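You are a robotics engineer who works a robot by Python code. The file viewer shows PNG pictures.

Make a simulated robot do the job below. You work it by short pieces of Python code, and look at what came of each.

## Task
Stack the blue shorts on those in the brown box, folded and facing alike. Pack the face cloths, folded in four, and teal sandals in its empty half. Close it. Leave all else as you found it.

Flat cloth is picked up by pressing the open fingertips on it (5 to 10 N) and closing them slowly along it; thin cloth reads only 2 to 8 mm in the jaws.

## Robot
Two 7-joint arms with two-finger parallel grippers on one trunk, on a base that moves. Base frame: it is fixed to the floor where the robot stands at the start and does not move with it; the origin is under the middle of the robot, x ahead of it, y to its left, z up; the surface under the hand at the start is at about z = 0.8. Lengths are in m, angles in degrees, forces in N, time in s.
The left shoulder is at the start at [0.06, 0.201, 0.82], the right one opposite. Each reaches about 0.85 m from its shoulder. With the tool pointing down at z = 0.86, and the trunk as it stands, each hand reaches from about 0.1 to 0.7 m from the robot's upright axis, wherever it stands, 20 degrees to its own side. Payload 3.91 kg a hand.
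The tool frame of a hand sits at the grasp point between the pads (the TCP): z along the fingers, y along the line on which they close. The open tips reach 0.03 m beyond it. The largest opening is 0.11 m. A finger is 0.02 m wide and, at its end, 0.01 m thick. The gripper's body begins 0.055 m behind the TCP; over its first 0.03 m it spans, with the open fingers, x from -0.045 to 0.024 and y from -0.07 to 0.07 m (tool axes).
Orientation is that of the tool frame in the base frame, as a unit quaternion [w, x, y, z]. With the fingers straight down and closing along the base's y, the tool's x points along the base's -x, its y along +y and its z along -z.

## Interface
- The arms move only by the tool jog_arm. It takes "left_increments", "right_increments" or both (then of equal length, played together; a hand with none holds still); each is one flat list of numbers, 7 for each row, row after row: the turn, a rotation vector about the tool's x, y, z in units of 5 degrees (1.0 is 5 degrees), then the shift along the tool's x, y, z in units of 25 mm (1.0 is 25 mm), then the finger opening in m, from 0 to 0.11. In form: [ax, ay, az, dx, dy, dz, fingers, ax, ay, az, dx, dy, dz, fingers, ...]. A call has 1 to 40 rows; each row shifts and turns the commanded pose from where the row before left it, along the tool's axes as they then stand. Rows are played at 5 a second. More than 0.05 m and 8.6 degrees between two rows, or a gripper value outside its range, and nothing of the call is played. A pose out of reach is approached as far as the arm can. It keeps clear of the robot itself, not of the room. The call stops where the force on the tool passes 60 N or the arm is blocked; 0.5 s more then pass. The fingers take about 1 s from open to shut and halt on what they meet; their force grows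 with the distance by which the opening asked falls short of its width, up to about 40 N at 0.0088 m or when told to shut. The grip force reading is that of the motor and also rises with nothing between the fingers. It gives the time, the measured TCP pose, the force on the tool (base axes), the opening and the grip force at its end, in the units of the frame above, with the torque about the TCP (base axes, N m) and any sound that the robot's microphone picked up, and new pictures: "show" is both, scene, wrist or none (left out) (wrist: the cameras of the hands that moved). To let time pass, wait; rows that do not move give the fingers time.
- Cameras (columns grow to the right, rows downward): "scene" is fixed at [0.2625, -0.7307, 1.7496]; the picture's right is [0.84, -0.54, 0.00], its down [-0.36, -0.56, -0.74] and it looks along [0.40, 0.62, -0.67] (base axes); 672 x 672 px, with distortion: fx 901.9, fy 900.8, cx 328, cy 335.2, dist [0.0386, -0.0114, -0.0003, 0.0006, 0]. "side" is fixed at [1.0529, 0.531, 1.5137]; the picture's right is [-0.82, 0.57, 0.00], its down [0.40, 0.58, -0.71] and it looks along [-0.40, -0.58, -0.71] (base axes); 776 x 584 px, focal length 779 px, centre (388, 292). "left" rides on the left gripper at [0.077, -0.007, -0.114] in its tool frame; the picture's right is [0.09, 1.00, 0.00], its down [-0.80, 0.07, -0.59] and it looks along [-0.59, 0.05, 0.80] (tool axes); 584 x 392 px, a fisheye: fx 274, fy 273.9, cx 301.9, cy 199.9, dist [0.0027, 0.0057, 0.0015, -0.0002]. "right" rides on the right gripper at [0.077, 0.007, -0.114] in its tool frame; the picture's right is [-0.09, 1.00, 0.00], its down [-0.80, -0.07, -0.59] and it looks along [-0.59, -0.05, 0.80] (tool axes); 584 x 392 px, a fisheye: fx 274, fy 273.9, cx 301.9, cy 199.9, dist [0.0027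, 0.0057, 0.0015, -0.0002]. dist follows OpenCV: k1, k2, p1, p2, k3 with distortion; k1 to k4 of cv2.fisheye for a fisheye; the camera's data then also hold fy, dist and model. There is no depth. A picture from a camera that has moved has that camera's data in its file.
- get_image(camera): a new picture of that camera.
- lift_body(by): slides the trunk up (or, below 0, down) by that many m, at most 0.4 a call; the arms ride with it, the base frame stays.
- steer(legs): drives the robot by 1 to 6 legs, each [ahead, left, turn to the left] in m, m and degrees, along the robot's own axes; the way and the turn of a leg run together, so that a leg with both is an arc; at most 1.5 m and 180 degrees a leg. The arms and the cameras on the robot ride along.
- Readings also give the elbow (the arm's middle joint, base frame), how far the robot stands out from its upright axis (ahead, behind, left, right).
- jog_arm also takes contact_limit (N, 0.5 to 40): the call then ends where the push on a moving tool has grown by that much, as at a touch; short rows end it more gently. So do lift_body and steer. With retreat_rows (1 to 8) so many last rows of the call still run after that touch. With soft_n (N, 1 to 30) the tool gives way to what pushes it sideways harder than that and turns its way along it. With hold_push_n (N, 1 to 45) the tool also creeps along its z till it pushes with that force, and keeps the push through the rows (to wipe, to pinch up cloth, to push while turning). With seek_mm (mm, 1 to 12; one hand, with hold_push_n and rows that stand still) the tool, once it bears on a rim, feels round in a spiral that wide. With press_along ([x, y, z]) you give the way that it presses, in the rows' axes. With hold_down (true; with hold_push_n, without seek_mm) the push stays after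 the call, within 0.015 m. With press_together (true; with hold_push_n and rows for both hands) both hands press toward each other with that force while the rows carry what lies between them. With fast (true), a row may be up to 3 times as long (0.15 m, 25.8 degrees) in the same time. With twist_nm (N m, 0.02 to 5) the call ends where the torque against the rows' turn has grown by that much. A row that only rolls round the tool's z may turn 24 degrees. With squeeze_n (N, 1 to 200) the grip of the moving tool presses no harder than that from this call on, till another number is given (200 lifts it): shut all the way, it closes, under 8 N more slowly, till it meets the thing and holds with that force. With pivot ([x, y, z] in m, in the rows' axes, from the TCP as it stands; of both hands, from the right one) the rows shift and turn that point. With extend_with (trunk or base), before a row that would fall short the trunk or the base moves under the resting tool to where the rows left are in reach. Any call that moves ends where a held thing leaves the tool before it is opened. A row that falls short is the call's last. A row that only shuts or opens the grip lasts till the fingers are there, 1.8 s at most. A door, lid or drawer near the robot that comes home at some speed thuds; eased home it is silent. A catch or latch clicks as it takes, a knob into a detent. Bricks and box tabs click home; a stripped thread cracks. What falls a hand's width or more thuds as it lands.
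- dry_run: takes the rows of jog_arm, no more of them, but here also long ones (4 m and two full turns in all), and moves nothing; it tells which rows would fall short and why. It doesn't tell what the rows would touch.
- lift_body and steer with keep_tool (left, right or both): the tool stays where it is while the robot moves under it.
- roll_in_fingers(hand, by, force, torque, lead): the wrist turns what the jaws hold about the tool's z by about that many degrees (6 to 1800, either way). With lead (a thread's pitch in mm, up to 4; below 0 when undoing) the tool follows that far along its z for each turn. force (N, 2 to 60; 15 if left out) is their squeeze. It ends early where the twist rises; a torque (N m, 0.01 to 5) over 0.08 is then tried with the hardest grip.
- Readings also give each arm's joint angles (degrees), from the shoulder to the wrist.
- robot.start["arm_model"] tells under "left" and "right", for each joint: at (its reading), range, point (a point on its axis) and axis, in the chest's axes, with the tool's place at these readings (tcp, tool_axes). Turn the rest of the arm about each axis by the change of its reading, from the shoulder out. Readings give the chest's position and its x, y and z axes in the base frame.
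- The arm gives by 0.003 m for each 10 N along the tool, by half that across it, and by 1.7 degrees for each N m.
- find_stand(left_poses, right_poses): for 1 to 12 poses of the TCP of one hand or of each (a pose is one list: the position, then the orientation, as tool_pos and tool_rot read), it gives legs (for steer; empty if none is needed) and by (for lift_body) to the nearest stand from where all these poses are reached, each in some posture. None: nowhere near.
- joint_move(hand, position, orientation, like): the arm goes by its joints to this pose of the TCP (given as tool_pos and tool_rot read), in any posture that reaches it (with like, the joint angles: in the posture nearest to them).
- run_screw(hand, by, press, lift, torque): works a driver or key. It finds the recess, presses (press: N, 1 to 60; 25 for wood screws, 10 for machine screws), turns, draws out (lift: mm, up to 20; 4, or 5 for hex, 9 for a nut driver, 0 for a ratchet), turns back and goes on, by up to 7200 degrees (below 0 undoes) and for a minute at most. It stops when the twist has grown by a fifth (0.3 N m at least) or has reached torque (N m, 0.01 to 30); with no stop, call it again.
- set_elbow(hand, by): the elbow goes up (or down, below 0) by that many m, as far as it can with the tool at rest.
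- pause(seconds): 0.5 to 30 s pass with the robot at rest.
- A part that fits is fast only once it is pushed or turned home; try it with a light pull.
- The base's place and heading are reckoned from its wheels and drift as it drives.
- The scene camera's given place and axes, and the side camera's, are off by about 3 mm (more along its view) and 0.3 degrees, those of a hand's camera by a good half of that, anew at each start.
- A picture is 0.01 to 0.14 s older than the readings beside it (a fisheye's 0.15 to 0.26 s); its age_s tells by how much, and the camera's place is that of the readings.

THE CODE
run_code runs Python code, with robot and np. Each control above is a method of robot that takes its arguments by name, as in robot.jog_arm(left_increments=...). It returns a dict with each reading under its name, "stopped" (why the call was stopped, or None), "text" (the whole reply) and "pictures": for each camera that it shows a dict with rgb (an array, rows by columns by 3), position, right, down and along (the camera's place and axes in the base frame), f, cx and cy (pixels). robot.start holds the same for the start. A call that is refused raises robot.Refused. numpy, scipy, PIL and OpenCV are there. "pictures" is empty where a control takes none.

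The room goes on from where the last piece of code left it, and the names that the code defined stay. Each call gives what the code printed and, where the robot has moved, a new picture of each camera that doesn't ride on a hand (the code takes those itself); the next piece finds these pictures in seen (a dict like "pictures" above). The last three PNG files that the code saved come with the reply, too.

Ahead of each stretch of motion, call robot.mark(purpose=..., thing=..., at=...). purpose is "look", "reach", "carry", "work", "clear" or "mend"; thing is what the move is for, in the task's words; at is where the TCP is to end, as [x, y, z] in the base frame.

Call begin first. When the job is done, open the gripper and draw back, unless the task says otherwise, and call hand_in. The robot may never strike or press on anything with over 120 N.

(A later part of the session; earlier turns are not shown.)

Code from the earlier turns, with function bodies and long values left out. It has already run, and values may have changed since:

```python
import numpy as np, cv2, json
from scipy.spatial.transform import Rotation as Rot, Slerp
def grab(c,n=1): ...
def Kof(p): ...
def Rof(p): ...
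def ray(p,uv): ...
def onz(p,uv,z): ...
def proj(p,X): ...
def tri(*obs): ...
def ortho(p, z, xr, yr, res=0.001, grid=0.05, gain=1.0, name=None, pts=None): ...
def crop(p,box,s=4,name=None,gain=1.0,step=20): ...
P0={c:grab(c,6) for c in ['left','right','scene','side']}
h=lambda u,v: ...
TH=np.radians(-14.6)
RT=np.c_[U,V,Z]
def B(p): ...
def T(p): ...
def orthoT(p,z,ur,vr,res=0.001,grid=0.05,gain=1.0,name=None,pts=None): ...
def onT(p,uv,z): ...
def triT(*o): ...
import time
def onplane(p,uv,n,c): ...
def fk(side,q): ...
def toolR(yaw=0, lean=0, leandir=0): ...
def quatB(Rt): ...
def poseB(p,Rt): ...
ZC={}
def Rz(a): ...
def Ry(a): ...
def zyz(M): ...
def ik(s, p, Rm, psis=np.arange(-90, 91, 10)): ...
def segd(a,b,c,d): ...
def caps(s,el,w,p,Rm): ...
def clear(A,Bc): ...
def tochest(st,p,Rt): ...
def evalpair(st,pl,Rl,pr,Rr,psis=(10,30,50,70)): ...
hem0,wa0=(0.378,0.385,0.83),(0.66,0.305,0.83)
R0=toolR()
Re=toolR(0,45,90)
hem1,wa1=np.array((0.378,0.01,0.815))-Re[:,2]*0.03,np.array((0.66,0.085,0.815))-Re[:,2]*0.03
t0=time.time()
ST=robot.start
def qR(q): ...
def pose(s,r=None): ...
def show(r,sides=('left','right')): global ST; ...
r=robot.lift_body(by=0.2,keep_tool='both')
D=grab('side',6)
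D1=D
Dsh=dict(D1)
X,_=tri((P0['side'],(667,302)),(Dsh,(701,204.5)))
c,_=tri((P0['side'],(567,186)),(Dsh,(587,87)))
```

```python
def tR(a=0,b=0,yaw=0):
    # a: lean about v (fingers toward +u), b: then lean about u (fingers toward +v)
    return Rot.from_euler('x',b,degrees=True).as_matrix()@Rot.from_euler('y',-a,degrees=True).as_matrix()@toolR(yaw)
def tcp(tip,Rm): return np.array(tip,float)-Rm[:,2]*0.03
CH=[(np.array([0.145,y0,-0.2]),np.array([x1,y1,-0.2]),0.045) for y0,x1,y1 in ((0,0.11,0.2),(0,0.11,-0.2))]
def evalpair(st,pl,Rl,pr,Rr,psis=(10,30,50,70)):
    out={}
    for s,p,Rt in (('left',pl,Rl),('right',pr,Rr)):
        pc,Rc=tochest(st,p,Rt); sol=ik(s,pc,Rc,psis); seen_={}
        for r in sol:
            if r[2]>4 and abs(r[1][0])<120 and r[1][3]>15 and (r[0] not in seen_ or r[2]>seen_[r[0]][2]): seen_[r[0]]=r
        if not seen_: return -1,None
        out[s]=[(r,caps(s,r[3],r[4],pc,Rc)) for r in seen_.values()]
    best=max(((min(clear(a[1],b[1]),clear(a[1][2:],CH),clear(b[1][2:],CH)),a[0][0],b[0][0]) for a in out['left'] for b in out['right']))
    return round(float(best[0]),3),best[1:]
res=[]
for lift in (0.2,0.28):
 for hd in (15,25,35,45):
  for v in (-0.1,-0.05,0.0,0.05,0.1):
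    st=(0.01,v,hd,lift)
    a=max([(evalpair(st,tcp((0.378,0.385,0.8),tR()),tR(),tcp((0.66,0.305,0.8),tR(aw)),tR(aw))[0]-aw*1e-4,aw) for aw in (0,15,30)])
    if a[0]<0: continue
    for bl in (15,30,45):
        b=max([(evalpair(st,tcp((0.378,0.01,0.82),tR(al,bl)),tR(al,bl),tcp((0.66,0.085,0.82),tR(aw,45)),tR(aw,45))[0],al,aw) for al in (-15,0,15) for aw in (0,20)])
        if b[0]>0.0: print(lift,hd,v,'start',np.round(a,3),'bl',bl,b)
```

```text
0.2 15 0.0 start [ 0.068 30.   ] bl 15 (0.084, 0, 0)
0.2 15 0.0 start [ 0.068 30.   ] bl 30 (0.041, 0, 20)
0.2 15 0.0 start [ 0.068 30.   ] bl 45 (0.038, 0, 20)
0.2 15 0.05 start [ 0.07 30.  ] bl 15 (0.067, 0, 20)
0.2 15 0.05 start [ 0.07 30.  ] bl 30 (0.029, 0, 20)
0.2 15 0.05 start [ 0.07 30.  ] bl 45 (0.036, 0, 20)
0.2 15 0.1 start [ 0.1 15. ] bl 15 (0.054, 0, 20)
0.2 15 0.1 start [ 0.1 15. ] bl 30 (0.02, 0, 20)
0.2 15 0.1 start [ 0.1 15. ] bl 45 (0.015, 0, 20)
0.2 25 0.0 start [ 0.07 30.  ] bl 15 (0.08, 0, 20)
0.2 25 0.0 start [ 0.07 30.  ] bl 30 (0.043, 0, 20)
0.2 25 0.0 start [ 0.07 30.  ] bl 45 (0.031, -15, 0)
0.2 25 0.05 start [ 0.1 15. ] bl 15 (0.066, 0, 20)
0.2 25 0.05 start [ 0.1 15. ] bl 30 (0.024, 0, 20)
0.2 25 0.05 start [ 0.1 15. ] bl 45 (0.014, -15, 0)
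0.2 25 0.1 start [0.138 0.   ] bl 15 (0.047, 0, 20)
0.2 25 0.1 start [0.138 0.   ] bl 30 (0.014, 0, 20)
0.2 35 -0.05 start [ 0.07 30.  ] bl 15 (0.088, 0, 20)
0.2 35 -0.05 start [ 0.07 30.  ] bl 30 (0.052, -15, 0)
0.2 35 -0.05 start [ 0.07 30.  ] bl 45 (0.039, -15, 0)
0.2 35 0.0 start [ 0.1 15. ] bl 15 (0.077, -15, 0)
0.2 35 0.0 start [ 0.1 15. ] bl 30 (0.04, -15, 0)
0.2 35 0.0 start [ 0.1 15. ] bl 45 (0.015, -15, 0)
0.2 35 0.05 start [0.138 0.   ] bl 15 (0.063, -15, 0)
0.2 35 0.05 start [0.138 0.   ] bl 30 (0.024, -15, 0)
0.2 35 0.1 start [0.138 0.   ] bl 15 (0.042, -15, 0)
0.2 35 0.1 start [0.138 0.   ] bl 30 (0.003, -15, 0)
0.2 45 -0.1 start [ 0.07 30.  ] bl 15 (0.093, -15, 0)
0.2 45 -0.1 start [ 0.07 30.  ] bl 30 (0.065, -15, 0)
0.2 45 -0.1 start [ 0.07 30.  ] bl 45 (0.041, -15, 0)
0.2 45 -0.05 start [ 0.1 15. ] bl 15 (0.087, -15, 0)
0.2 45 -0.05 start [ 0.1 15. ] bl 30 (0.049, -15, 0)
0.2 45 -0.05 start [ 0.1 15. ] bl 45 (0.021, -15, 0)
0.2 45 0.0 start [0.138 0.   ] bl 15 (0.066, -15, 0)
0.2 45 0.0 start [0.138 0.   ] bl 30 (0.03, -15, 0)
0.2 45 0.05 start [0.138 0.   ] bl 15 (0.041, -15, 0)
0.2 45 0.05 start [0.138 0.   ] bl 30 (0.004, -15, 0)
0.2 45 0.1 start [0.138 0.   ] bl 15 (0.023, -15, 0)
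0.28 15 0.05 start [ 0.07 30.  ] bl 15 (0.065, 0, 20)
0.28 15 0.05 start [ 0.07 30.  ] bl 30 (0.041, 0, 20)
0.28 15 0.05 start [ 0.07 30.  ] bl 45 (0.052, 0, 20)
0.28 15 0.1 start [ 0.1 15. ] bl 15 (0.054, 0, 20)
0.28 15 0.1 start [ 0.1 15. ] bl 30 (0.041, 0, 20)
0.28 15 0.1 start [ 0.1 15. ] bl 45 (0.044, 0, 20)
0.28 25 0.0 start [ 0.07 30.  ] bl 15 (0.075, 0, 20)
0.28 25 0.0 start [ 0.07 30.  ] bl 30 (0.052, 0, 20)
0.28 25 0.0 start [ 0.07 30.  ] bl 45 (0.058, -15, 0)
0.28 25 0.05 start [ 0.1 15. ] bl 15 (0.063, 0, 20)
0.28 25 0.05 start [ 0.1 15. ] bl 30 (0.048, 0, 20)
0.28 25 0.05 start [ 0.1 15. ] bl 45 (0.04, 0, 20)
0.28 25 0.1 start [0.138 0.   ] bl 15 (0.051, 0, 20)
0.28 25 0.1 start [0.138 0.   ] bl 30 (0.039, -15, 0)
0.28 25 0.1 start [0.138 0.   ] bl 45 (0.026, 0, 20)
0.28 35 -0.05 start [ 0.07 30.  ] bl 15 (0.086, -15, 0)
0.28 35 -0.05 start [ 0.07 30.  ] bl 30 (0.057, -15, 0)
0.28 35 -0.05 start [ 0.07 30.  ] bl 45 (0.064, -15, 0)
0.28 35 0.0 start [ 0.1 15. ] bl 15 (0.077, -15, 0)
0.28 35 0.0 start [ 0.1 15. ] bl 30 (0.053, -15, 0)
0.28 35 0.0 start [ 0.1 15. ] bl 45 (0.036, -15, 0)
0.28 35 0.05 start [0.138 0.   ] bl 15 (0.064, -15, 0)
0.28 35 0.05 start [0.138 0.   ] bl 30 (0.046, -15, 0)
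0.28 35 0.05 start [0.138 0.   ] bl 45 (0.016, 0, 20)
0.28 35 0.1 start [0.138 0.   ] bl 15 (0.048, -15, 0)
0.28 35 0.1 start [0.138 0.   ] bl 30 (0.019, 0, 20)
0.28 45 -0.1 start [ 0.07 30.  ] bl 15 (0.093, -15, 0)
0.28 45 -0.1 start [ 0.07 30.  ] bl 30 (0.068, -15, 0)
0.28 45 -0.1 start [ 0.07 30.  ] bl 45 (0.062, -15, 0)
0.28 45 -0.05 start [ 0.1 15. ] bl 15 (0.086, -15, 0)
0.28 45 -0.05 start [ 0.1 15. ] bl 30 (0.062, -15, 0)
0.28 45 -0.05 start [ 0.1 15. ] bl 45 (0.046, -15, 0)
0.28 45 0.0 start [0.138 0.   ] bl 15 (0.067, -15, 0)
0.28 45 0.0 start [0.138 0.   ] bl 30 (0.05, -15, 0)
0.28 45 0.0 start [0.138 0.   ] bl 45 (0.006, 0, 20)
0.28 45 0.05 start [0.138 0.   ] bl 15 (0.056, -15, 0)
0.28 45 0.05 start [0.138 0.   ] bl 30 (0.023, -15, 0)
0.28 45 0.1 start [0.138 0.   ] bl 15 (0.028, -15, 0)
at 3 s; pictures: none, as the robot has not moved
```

```python
from scipy.interpolate import PchipInterpolator
GAP={'left':0.11,'right':0.11}
def rows_from(poses,p,Rm):
    out=[]
    for q,Rq,g in poses:
        out+=list(np.degrees(Rot.from_matrix(Rm.T@Rq).as_rotvec())/5)+list(Rm.T@(q-p)/0.025)+[float(np.clip(g,0,0.11))]
        p,Rm=q,Rq
    return [float(x) for x in out]
def plan(W,step=0.04,ang=7.0,start=None,minrows=None):
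    # W: {side:[(p,R,g),...]} same number of waypoints for each side; None keeps the last value
    sides=list(W); n=len(W[sides[0]]); P={};RR={};G={}
    for s in sides:
        p,Rm=(start[s][:2] if start else pose(s)); P[s]=[np.array(p)];RR[s]=[Rm];G[s]=[start[s][2] if start else GAP[s]]
        for w in W[s]:
            P[s].append(P[s][-1] if w[0] is None else np.array(w[0],float)); RR[s].append(RR[s][-1] if w[1] is None else w[1]); G[s].append(G[s][-1] if w[2] is None else w[2])
    steps=np.broadcast_to(step,(n,))
    dt=[max(0.3,*[max(np.linalg.norm(P[s][i+1]-P[s][i])/steps[i],np.degrees(Rot.from_matrix(RR[s][i].T@RR[s][i+1]).magnitude())/ang) for s in sides]) for i in range(n)]
    t=np.r_[0,np.cumsum(dt)]; N=max(int(np.ceil(t[-1])),minrows or 1)
    while True:
        ts=np.linspace(0,t[-1],N+1)[1:]; ts[-1]=t[-1]; out={}; ok=True; PS={}
        for s in sides:
            pp=PchipInterpolator(t,np.array(P[s]))(ts) if n>1 else P[s][0]+np.outer(ts/t[-1],P[s][1]-P[s][0])
            rr=Slerp(t,Rot.from_matrix(np.array(RR[s])))(ts).as_matrix(); gg=np.interp(ts,t,G[s])
            PS[s]=list(zip(pp,rr,gg)); out[s]=rows_from(PS[s],P[s][0],RR[s][0])
            a=np.array(out[s]).reshape(-1,7)
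            if (np.linalg.norm(a[:,3:6],axis=1).max()>1.96 or np.linalg.norm(a[:,:3],axis=1).max()>1.7) and np.max(steps)<0.051: ok=False
        if ok: break
        N+=1
    return out,PS
def jog(rows,**kw):
    n=len(next(iter(rows.values())))//7; r=None
    for i in range(0,n,40):
        a={s+'_increments':v[i*7:(i+40)*7] for s,v in rows.items()}
        r=robot.jog_arm(**a,**kw)
        if r['stopped']: break
    for s,v in rows.items(): GAP[s]=v[-1]
    show(r,tuple(rows)); return r
def go(W,step=0.04,ang=7.0,minrows=None,**kw):
    rows,_=plan(W,step,ang,minrows=minrows); return jog(rows,**kw)
def dry(W,step=0.08,ang=20):
    rows,PS=plan(W,step,ang); r=robot.dry_run(**{s+'_increments':v for s,v in rows.items()}); print(len(next(iter(PS.values()))),'rows:',r['text']); return r
def fold1(off):
    o=np.array(off)
    H=[((0.378,0.39,0.83),tR()),((0.378,0.39,0.80),tR()),((0.378,0.31,0.89),tR(0,8)),((0.378,0.2,0.94),tR(0,15)),((0.378,0.09,0.89),tR(0,25)),((0.378,0.005,0.82),tR(0,35))]
    Wa=[((0.664,0.302,0.83),tR(15)),((0.664,0.302,0.80),tR(15)),((0.664,0.26,0.85),tR(15,10)),((0.664,0.2,0.88),tR(15,20)),((0.664,0.135,0.855),tR(15,32)),((0.664,0.085,0.82),tR(15,45))]
    return {'left':[(tcp(p,Rm)+o,Rm,0.05) for p,Rm in H],'right':[(tcp(p,Rm)+o,Rm,0.05) for p,Rm in Wa]}
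for off in ((0,-0.1,0),(0,-0.1,-0.08),(0,-0.13,-0.08)):
    print(off); dry(fold1(off))
```

```text
(0, -0.1, 0)
12 rows: every row is in reach
(0, -0.1, -0.08)
12 rows: every row is in reach
(0, -0.13, -0.08)
12 rows: every row is in reach
at 3 s; pictures: scene, side
```

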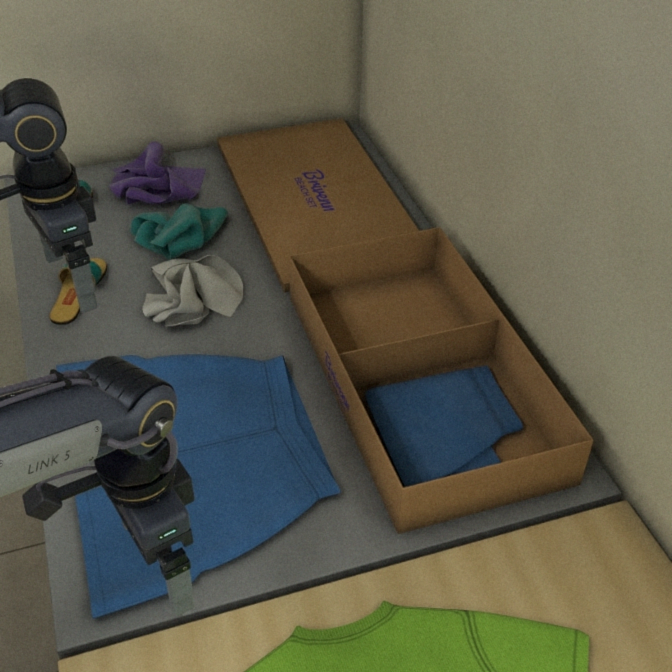

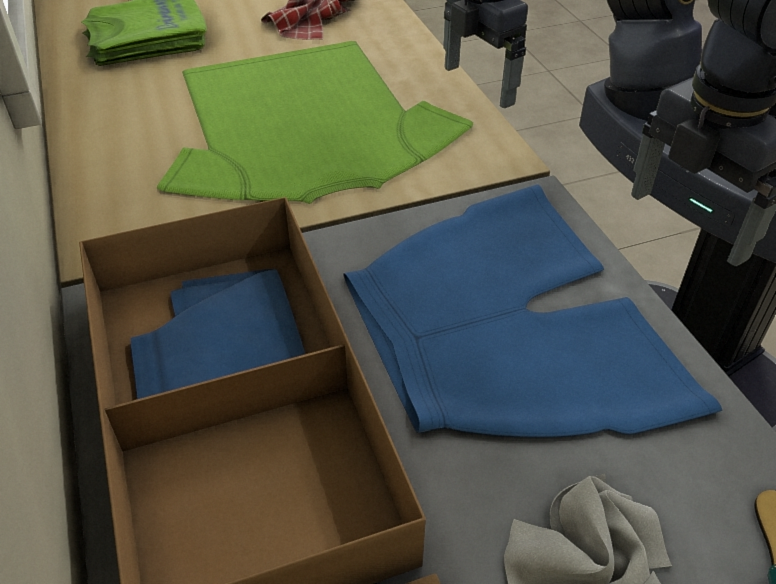

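```python
dry({'left':[((0.45,0.1,0.9),tR(),0.05)],'right':[((0.47,0.08,0.9),tR(),0.05)]})
def fold1(off,aw=15):
    o=np.array(off)
    H=[((0.378,0.39,0.83),tR()),((0.378,0.39,0.80),tR()),((0.378,0.31,0.89),tR(0,8)),((0.378,0.2,0.94),tR(0,15)),((0.378,0.09,0.89),tR(0,25)),((0.378,0.005,0.82),tR(0,40))]
    Wa=[((0.664,0.302,0.83),tR(aw)),((0.664,0.302,0.80),tR(aw)),((0.664,0.26,0.85),tR(aw,10)),((0.664,0.2,0.88),tR(aw,20)),((0.664,0.135,0.855),tR(aw,32)),((0.664,0.085,0.82),tR(aw,45))]
    return {'left':[(tcp(p,Rm)+o,Rm,0.05) for p,Rm in H],'right':[(tcp(p,Rm)+o,Rm,0.05) for p,Rm in Wa]}
for off,aw in (((0,-0.1,0),8),((0,-0.14,0),8),((0,-0.17,0),0),((-0.02,-0.13,0),5)):
    print(off,aw); dry(fold1(off,aw),step=0.045,ang=10)
```

```text
4 rows: left hand would fall short: row 4 (row 4: the arm would meet the other arm; short by 0.045 m and 3.0 degrees; another posture of the arm reaches the last pose; with extend_with the robot looks for a place from which the rows are in reach)
right hand would fall short: row 4 (row 4: the arm would meet the other arm; short by 0.024 m and 2.0 degrees; another posture of the arm reaches the last pose; with extend_with the robot looks for a place from which the rows are in reach)
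(0, -0.1, 0) 8
33 rows: every row is in reach
(0, -0.14, 0) 8
31 rows: every row is in reach
(0, -0.17, 0) 0
30 rows: left hand would fall short: row 27, 28, 29, 30 (row 27: the arm would meet the other arm; short by 0.023 m and 3.0 degrees; another posture of the arm reaches the last pose; with extend_with the robot looks for a place from which the rows are in reach)
(-0.02, -0.13, 0) 5
31 rows: every row is in reach
at 3 s; pictures: scene, side
```

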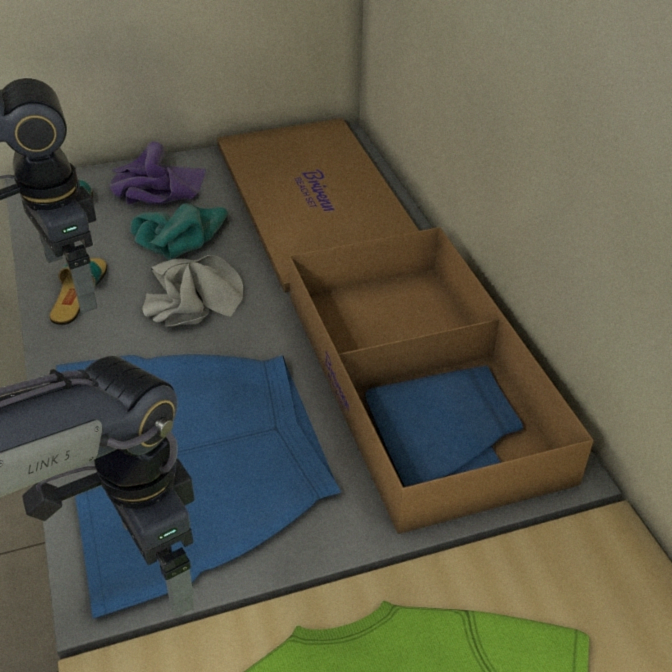

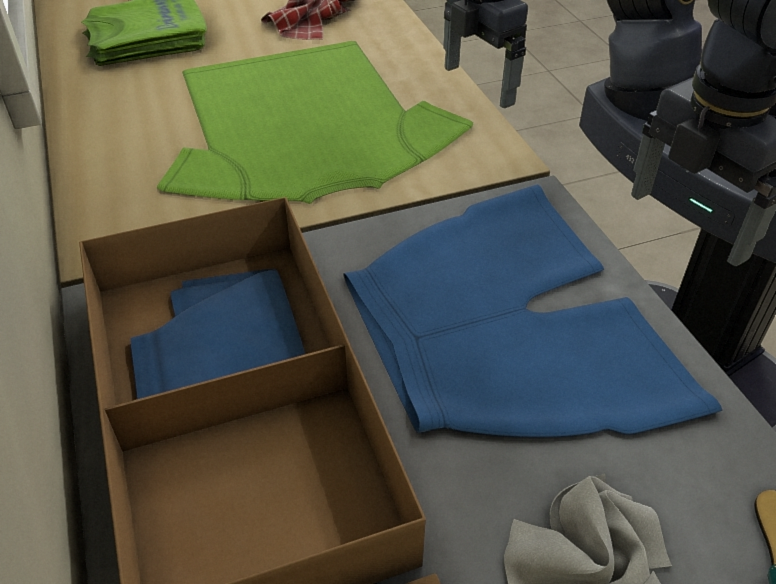

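```python
def base():
    b=ST['robot x, y, heading']; p=T([b[0],b[1],0]); return p[0],p[1],b[2]-np.degrees(TH)
def leg(frm,to):
    d=Rz(np.radians(frm[2])).T@np.array([to[0]-frm[0],to[1]-frm[1],0]); th=np.radians(to[2]-frm[2])
    if abs(th)>1e-3:
        A=np.array([[np.sin(th),-(1-np.cos(th))],[1-np.cos(th),np.sin(th)]])/th; d=np.linalg.solve(A,d[:2])
    return [float(d[0]),float(d[1]),float(np.degrees(th))]
def drive(*tos,**kw):
    f=base(); legs=[]
    for t in tos:
        t=(t[0],t[1],f[2] if t[2] is None else t[2]); legs.append(leg(f,t)); f=t
    r=robot.steer(legs=legs,**kw); show(r); return r
def mark(purpose,thing,p): robot.mark(purpose=purpose,thing=thing,at=[float(x) for x in B(p)])
mark('reach','blue shorts',(0.378,0.39,0.83))
drive((0.0,0.12,None))
RL0=tR(); RR0=tR(8)
go({'left':[(tcp((0.378,0.388,0.91),RL0),RL0,0.06),(tcp((0.378,0.388,0.835),RL0),RL0,0.05)],
    'right':[(tcp((0.645,0.285,0.91),RR0),RR0,0.06),(tcp((0.664,0.302,0.835),RR0),RR0,0.05)]})
def hands(cs=('left','right'),n=3,s=2,gain=1.2):
    o={}
    for c in cs:
        o[c]=grab(c,n); crop(o[c],(0,0,584,300),s=s,name=c+'.png',gain=gain,step=40)
    return o
Hh=hands()
```

```text
t=5.2 stopped=None
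 left: p=[0.4115 0.4456 1.0511] z=[-0. -0. -1.] y=[-0.25  0.97 -0.  ] F=[ 0.3  0.1 -0.3] gap=0.1099 gf=0.0 q=[-15.0, 20.9, -7.5, 85.6, -17.6, 77.1, 12.6] el=[0.11 0.43 1.33]
 right: p=[0.4415 0.0355 0.9891] z=[-0. -0. -1.] y=[-0.25  0.97 -0.  ] F=[0.3 0.1 0. ] gap=0.1099 gf=0.0 q=[-8.9, 14.3, 3.3, 107.8, -22.8, 64.1, 23.4] el=[ 0.22 -0.14  1.33]
 base T=[0.002 0.119] hd=14.3 chest z=1.0188
t=8.9 stopped=None
 left: p=[0.3781 0.388  0.866 ] z=[-0.    0.01 -1.  ] y=[-0.    1.    0.01] F=[0.5 0.1 0. ] gap=0.0497 gf=0.1 q=[-13.9, 32.5, -7.3, 110.4, -24.5, 42.6, 12.2] el=[0.17 0.43 1.3 ]
 right: p=[0.6593 0.3022 0.8659] z=[ 0.14  0.   -0.99] y=[-0.  1.  0.] F=[ 0.2 -0.   0.1] gap=0.05 gf=0.0 q=[-20.9, 79.2, 0.1, 27.7, -24.2, 74.7, 40.5] el=[0.39 0.1  1.12]
 base T=[0.002 0.119] hd=14.3 chest z=1.0189
left joints allow a turn about the tool's z of: [210.0, -230.0] |right joints allow a turn about the tool's z of: [140.0, -220.0]
at 9 s; pictures: scene, side, left.png, right.png
```

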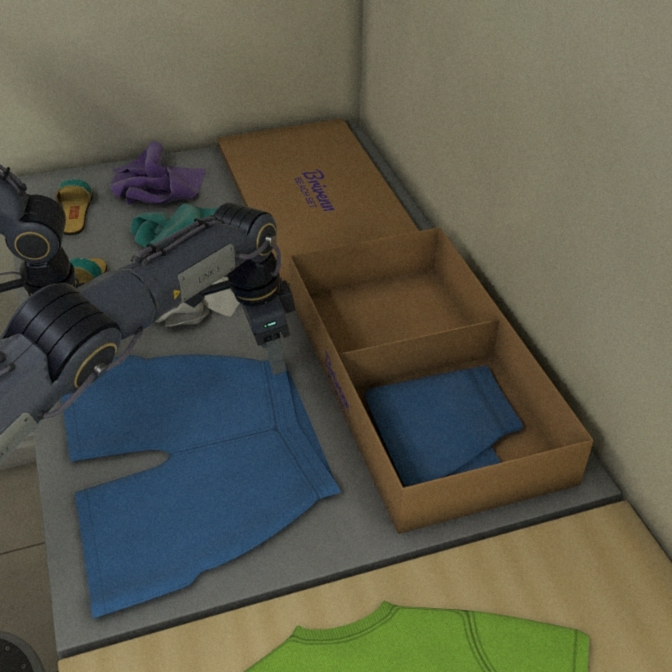

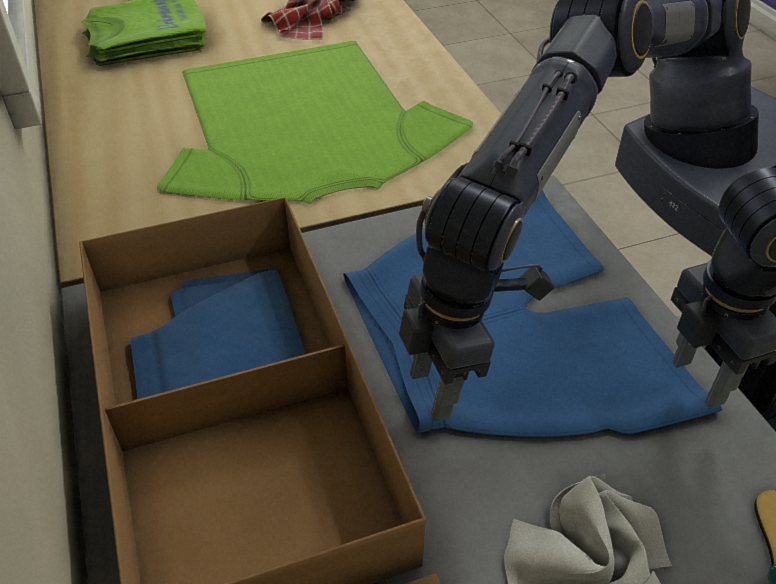

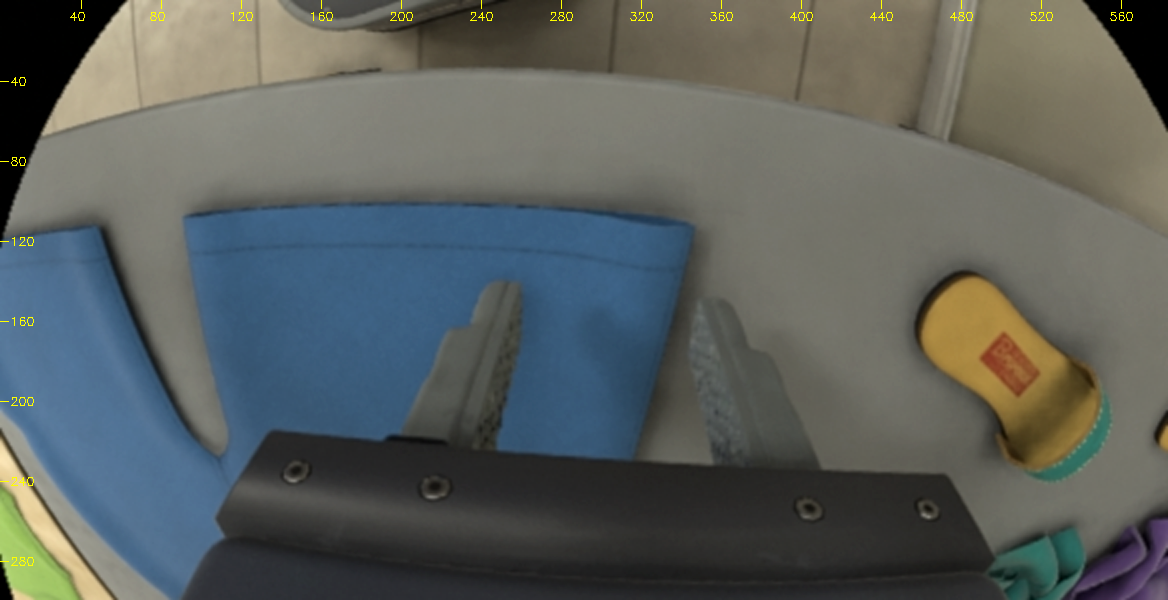

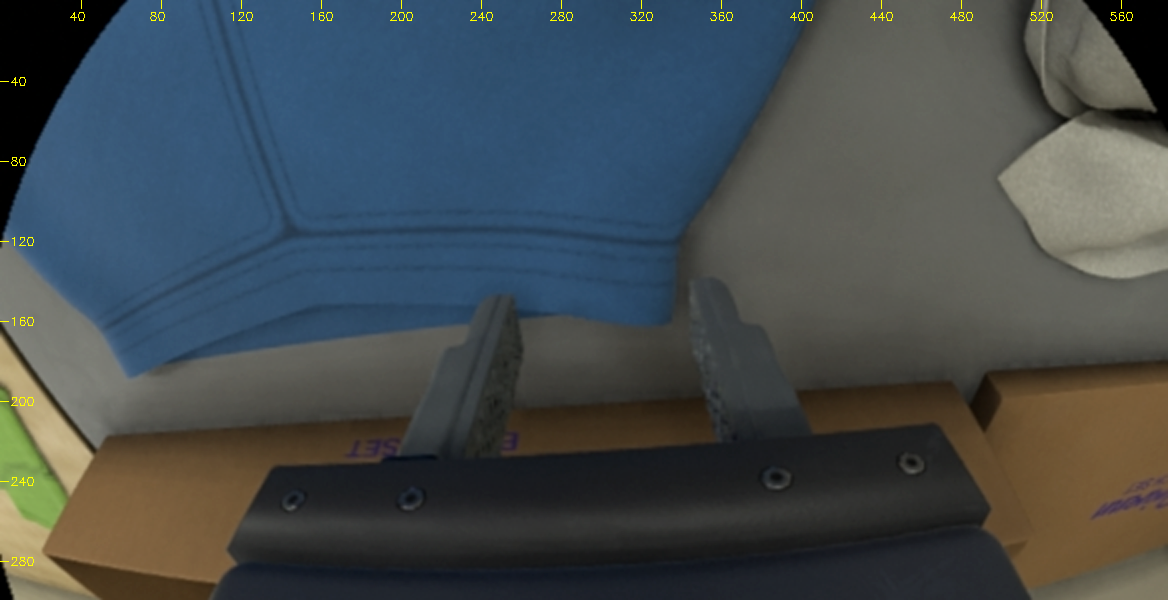

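```python
Lc,Rc=Hh['left'],Hh['right']
print('hem corner',onT(Lc,(346,112.5),0.81),'edge',onT(Lc,(338,145),0.81),'inner hem',onT(Lc,(92,107),0.803))
print('waist corner',onT(Rc,(335,160),0.812),onT(Rc,(339,120),0.812),'centre',onT(Rc,(145,116),0.803),'R corner',onT(Rc,(64,188),0.806))
for z in (0.1,0.15,0.2,0.25): print(z,'base front',onT(Lc,[(140,0),(150,10),(170,15),(200,13),(240,4),(256,0)],z)[:,:2].tolist())
print('legs',onT(Lc,[(163,37),(190,34),(450,63),(458,65)],0.0))
print('table edge',onT(Lc,[(120,45),(240,35),(400,50)],0.8))
Sx=grab('scene',3)
for z in (0.15,0.2,0.25): print(z,onT(Sx,[(0,632),(20,638),(35,650),(42,670)],z)[:,:2].tolist())
crop(Lc,(100,0,300,70),s=5,name='a.png',gain=1.4); crop(Lc,(400,0,520,100),s=5,name='b.png',gain=1.4);
```

```text
hem corner [0.3534 0.414  0.81  ] edge [0.3773 0.4123 0.81  ] inner hem [0.3547 0.2188 0.803 ]
waist corner [0.6829 0.3246 0.812 ] [0.6511 0.3275 0.812 ] centre [0.6335 0.192  0.803 ] R corner [0.6851 0.0547 0.806 ]
0.1 base front [[0.1965, -0.1488], [0.237, -0.1104], [0.263, -0.0365], [0.2651, 0.0669], [0.2407, 0.1933], [0.2277, 0.2412]]
0.15 base front [[0.2025, -0.1188], [0.2406, -0.0826], [0.2651, -0.0129], [0.2672, 0.0847], [0.2441, 0.2039], [0.2319, 0.249]]
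0.2 base front [[0.2084, -0.0887], [0.2443, -0.0547], [0.2673, 0.0107], [0.2692, 0.1025], [0.2476, 0.2145], [0.236, 0.2569]]
0.25 base front [[0.2143, -0.0587], [0.2479, -0.0269], [0.2694, 0.0344], [0.2712, 0.1202], [0.251, 0.2251], [0.2402, 0.2648]]
legs [[ 0.339  -0.114   0.    ]
 [ 0.3361 -0.0057  0.    ]
 [ 0.3352  0.9472  0.    ]
 [ 0.3335  0.9845  0.    ]]
table edge [[0.3096 0.253  0.8   ]
 [0.309  0.3424 0.8   ]
 [0.3072 0.4451 0.8   ]]
0.15 [[0.1266, 0.4348], [0.1622, 0.4094], [0.1873, 0.3748], [0.1965, 0.3295]]
0.2 [[0.1364, 0.4011], [0.1708, 0.3766], [0.1952, 0.3431], [0.204, 0.2992]]
0.25 [[0.1461, 0.3675], [0.1794, 0.3438], [0.203, 0.3113], [0.2116, 0.2688]]
at 9 s; pictures: a.png, b.png
```

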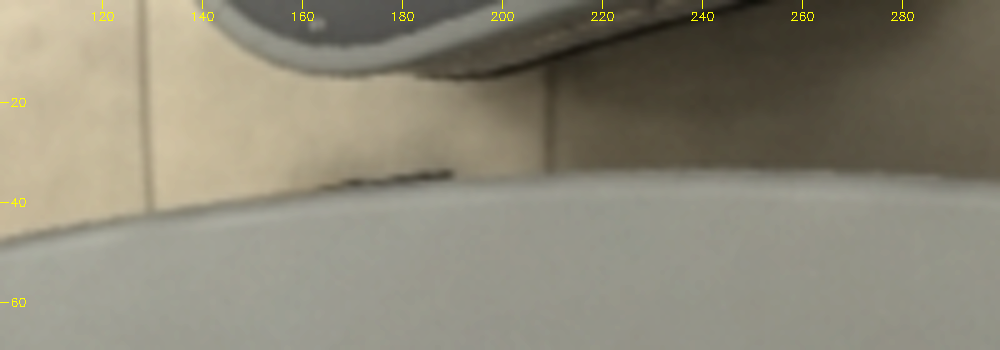

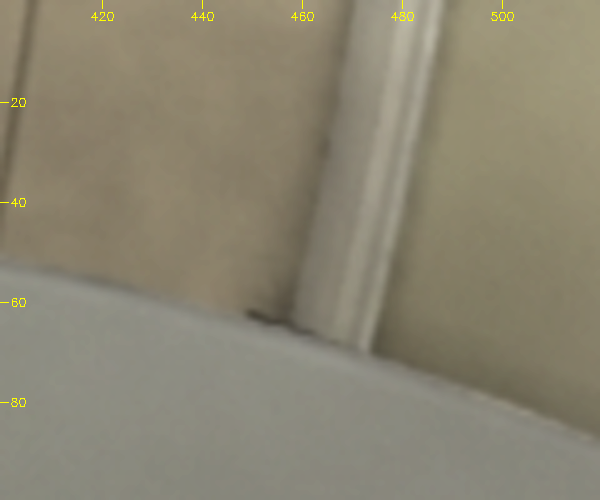

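```python
def pinch(cfg,F=7,settle=5,dg=0.00625,tail=4,**kw):
    # cfg: {side: table-frame unit vector along which the TCP shifts by half of the closing (or zero)}
    n=int(np.ceil(max(GAP[s] for s in cfg)/dg)); rows={}
    for s,d in cfg.items():
        p,Rm=pose(s); g0=GAP[s]; d=Rm.T@np.array(d,float); a=[]
        for i in range(settle): a+=[0,0,0,0,0,0,g0]
        sh=[0]+[ (g0-0.006)/n/2 ]*n+[0]*(tail-1)     # the arm answers sooner than the fingers
        gs=[g0*(1-(i+1)/n) for i in range(n)]+[0]*tail
        for k,g in zip(sh,gs): a+=[0,0,0,d[0]*k/0.025,d[1]*k/0.025,0,max(g,0)]
        rows[s]=[float(x) for x in a]
    return jog(rows,hold_push_n=F,**kw)
go({'left':[(tcp((0.376,0.383,0.809),RL0),RL0,0.05)],'right':[(tcp((0.664,0.297,0.810),RR0),RR0,0.05)]},step=0.015)
pinch({'left':(0,-1,0),'right':(0,-1,0)},F=7,settle=6)
Hh=hands()
```

```text
t=9.7 stopped=None
 left: p=[0.3754 0.3826 0.8385] z=[ 0.   -0.01 -1.  ] y=[ 0.01  1.   -0.01] F=[-0.   0.1 -0.1] gap=0.0497 gf=0.0 q=[-13.2, 35.9, -7.8, 111.9, -25.3, 37.3, 12.8] el=[0.19 0.43 1.29]
 right: p=[0.6595 0.2969 0.8391] z=[ 0.14  0.   -0.99] y=[0. 1. 0.] F=[ 0.2 -0.1  0.1] gap=0.05 gf=0.1 q=[-19.9, 79.9, -0.4, 30.6, -24.3, 70.9, 41.5] el=[0.39 0.1  1.11]
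 base T=[0.002 0.119] hd=14.3 chest z=1.0189
left joints allow a turn about the tool's z of: [210.0, -230.0] |right joints allow a turn about the tool's z of: [140.0, -220.0]
t=13.9 stopped=None
 left: p=[0.3766 0.362  0.8323] z=[ 0. -0. -1.] y=[ 0.  1. -0.] F=[1.9 2.1 6.9] gap=0.0081 gf=30.7 q=[-16.3, 37.9, -8.1, 112.2, -25.4, 36.0, 16.3] el=[0.2  0.41 1.29]
 right: p=[0.6599 0.2771 0.8346] z=[ 0.14  0.01 -0.99] y=[0.   1.   0.01] F=[-1.9  2.7  6.9] gap=0.0084 gf=15.7 q=[-18.3, 76.8, -0.7, 37.0, -24.3, 67.2, 41.1] el=[0.4  0.09 1.13]
 base T=[0.002 0.119] hd=14.3 chest z=1.0189
left joints allow a turn about the tool's z of: [220.0, -230.0] |right joints allow a turn about the tool's z of: [140.0, -220.0]
at 14 s; pictures: scene, side, left.png, right.png
```

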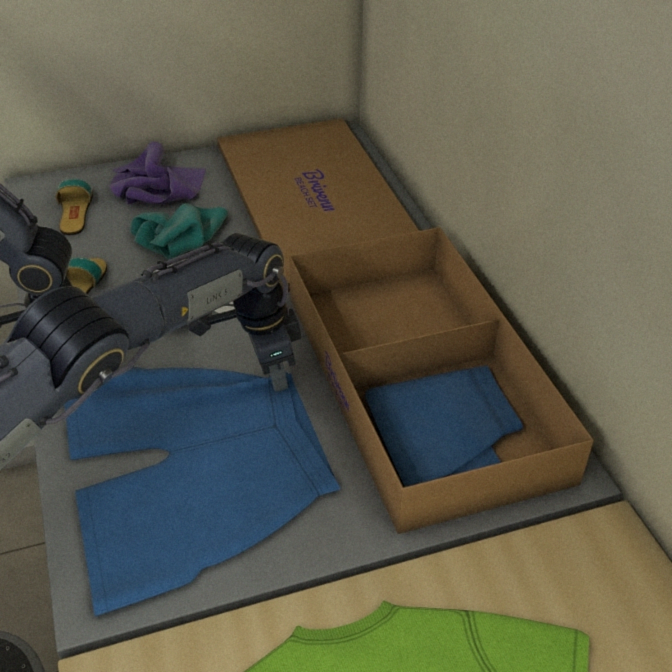

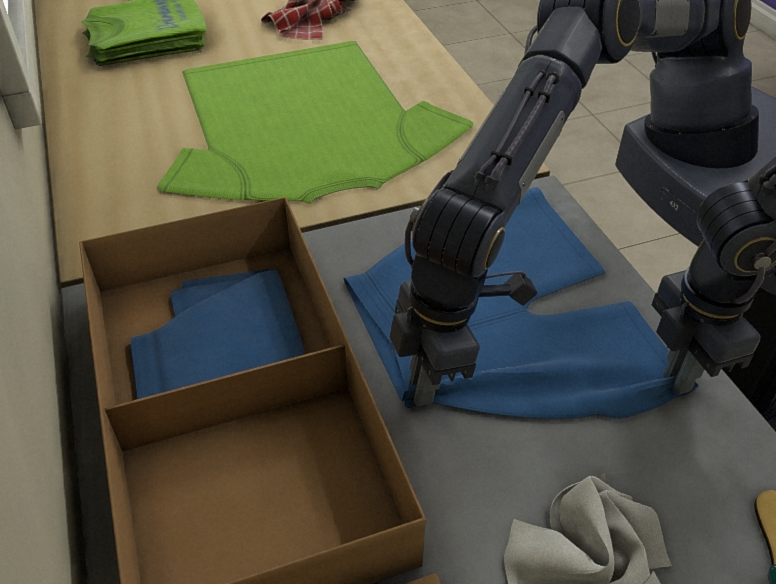

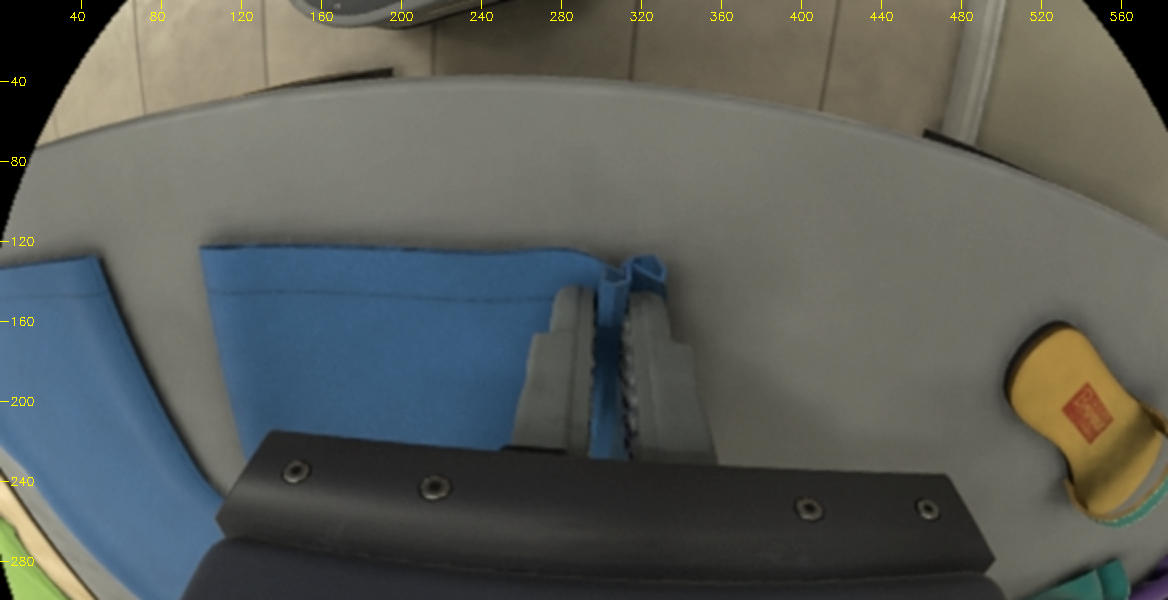

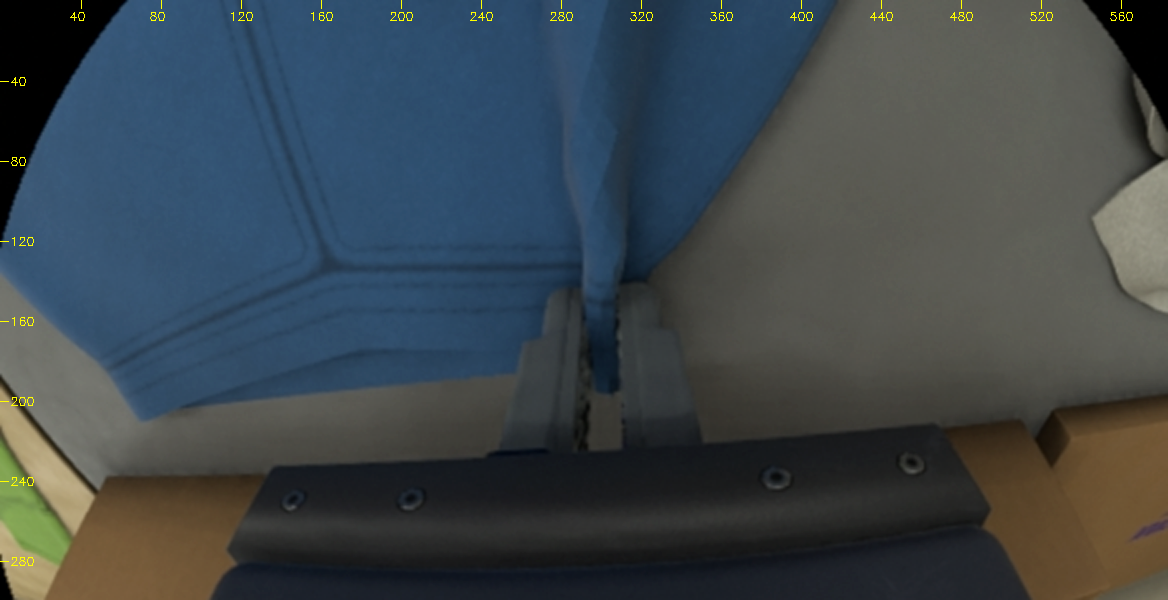

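```python
Lc,Rc=Hh['left'],Hh['right']
print('centre',onT(Rc,(162,133),0.803),'R corner',onT(Rc,(70,209),0.806),'inner hems',onT(Lc,(100,123),0.803),onT(Lc,(49,128),0.803))
H=[((0.376,0.335,0.86),tR(0,4)),((0.376,0.28,0.905),tR(0,10)),((0.376,0.2,0.93),tR(0,20)),((0.376,0.105,0.895),tR(0,33)),((0.376,0.033,0.822),tR(0,45))]
Wa=[((0.664,0.265,0.828),tR(8,5)),((0.664,0.238,0.85),tR(8,12)),((0.664,0.197,0.862),tR(10,23)),((0.664,0.15,0.848),tR(12,35)),((0.664,0.112,0.822),tR(14,46))]
W={'left':[(tcp(p,Rm),Rm,0) for p,Rm in H],'right':[(tcp(p,Rm),Rm,0) for p,Rm in Wa]}
r=dry(W,step=0.03,ang=6)
if 'every row' in r['text']:
    mark('work','blue shorts',W['left'][-1][0])
    go(W,step=0.025,ang=6); Hh=hands()
```

```text
centre [0.634  0.1965 0.803 ] R corner [0.6847 0.0674 0.806 ] inner hems [0.3539 0.2268 0.803 ] [0.3548 0.1707 0.803 ]
15 rows: every row is in reach
t=18.1 stopped=None
 left: p=[0.3754 0.0096 0.8408] z=[-0.    0.71 -0.71] y=[0.   0.71 0.71] F=[2.5 1.  0.6] gap=0.0038 gf=40.0 q=[-67.6, 87.5, -6.8, 50.3, -26.9, 98.2, 57.6] el=[0.21 0.08 1.14]
 right: p=[0.6572 0.0878 0.8406] z=[ 0.24  0.69 -0.68] y=[-0.    0.7   0.71] F=[-2.4 -1.2  0. ] gap=0.0081 gf=15.4 q=[34.8, 56.1, 34.3, 80.9, -1.9, 30.2, -1.5] el=[ 0.39 -0.21  1.14]
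 base T=[0.002 0.119] hd=14.3 chest z=1.0189
left joints allow a turn about the tool's z of: [240.0, -120.0] |right joints allow a turn about the tool's z of: [180.0, -210.0]
at 18 s; pictures: scene, side, left.png, right.png
```

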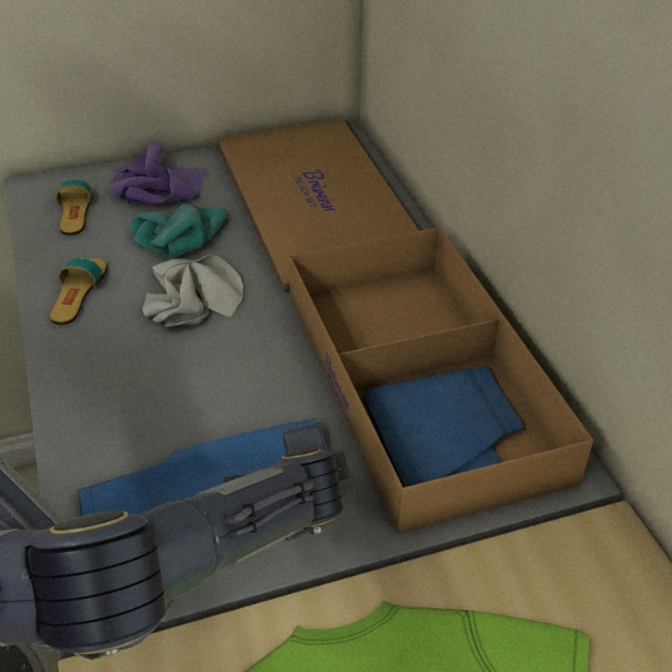

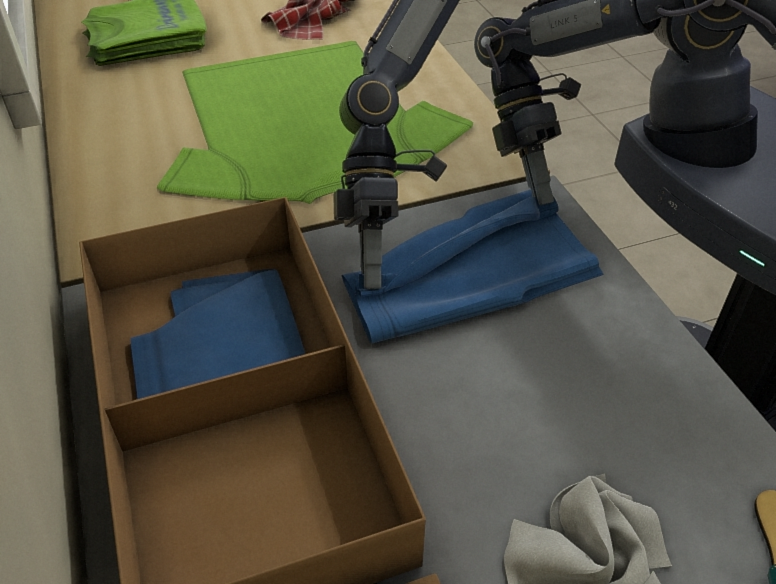

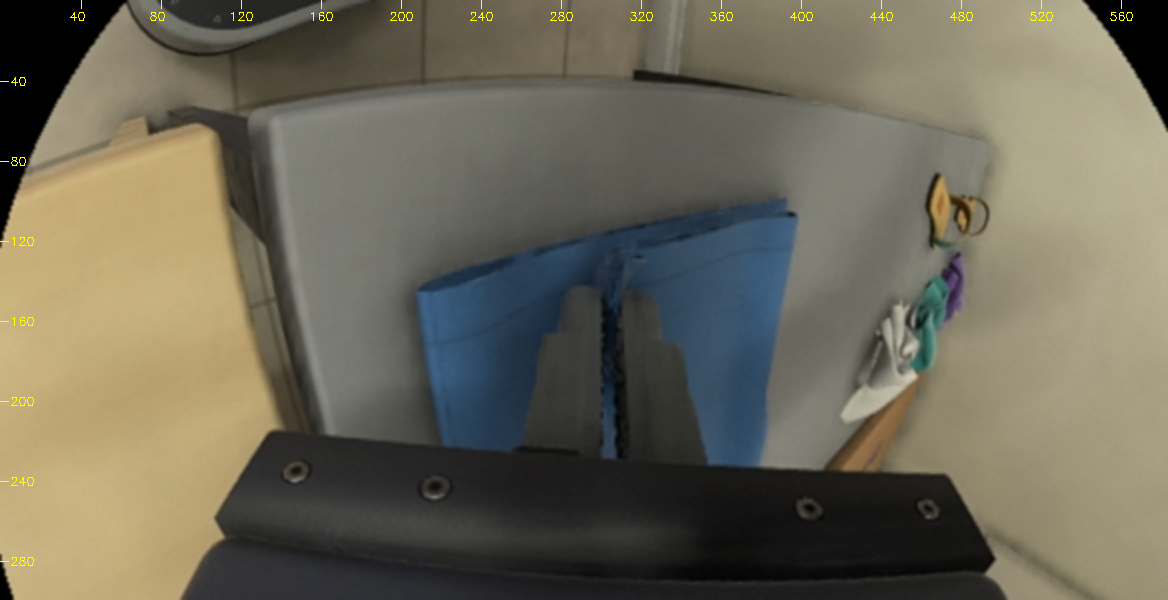

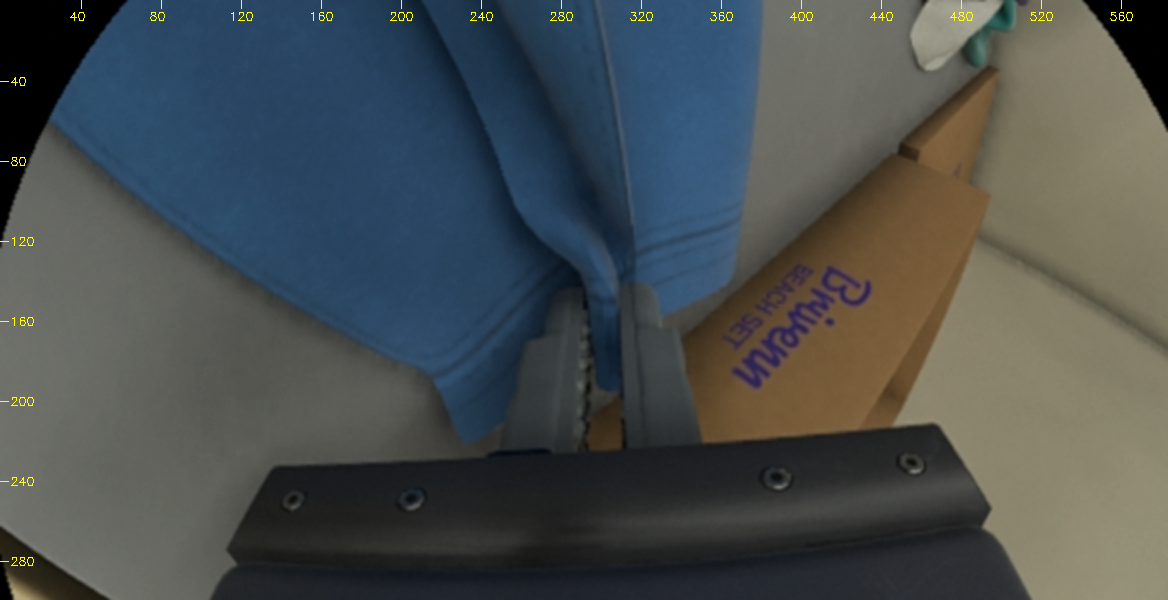

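```python
D=grab('side',6); crop(D,(330,160,630,360),s=4,name='a.png',gain=1.7)
orthoT(D,0.81,(0.3,0.75),(-0.1,0.3),res=0.0005,name='o2.png',gain=1.6);
```

```text
at 18 s; pictures: a.png, o2.png
```

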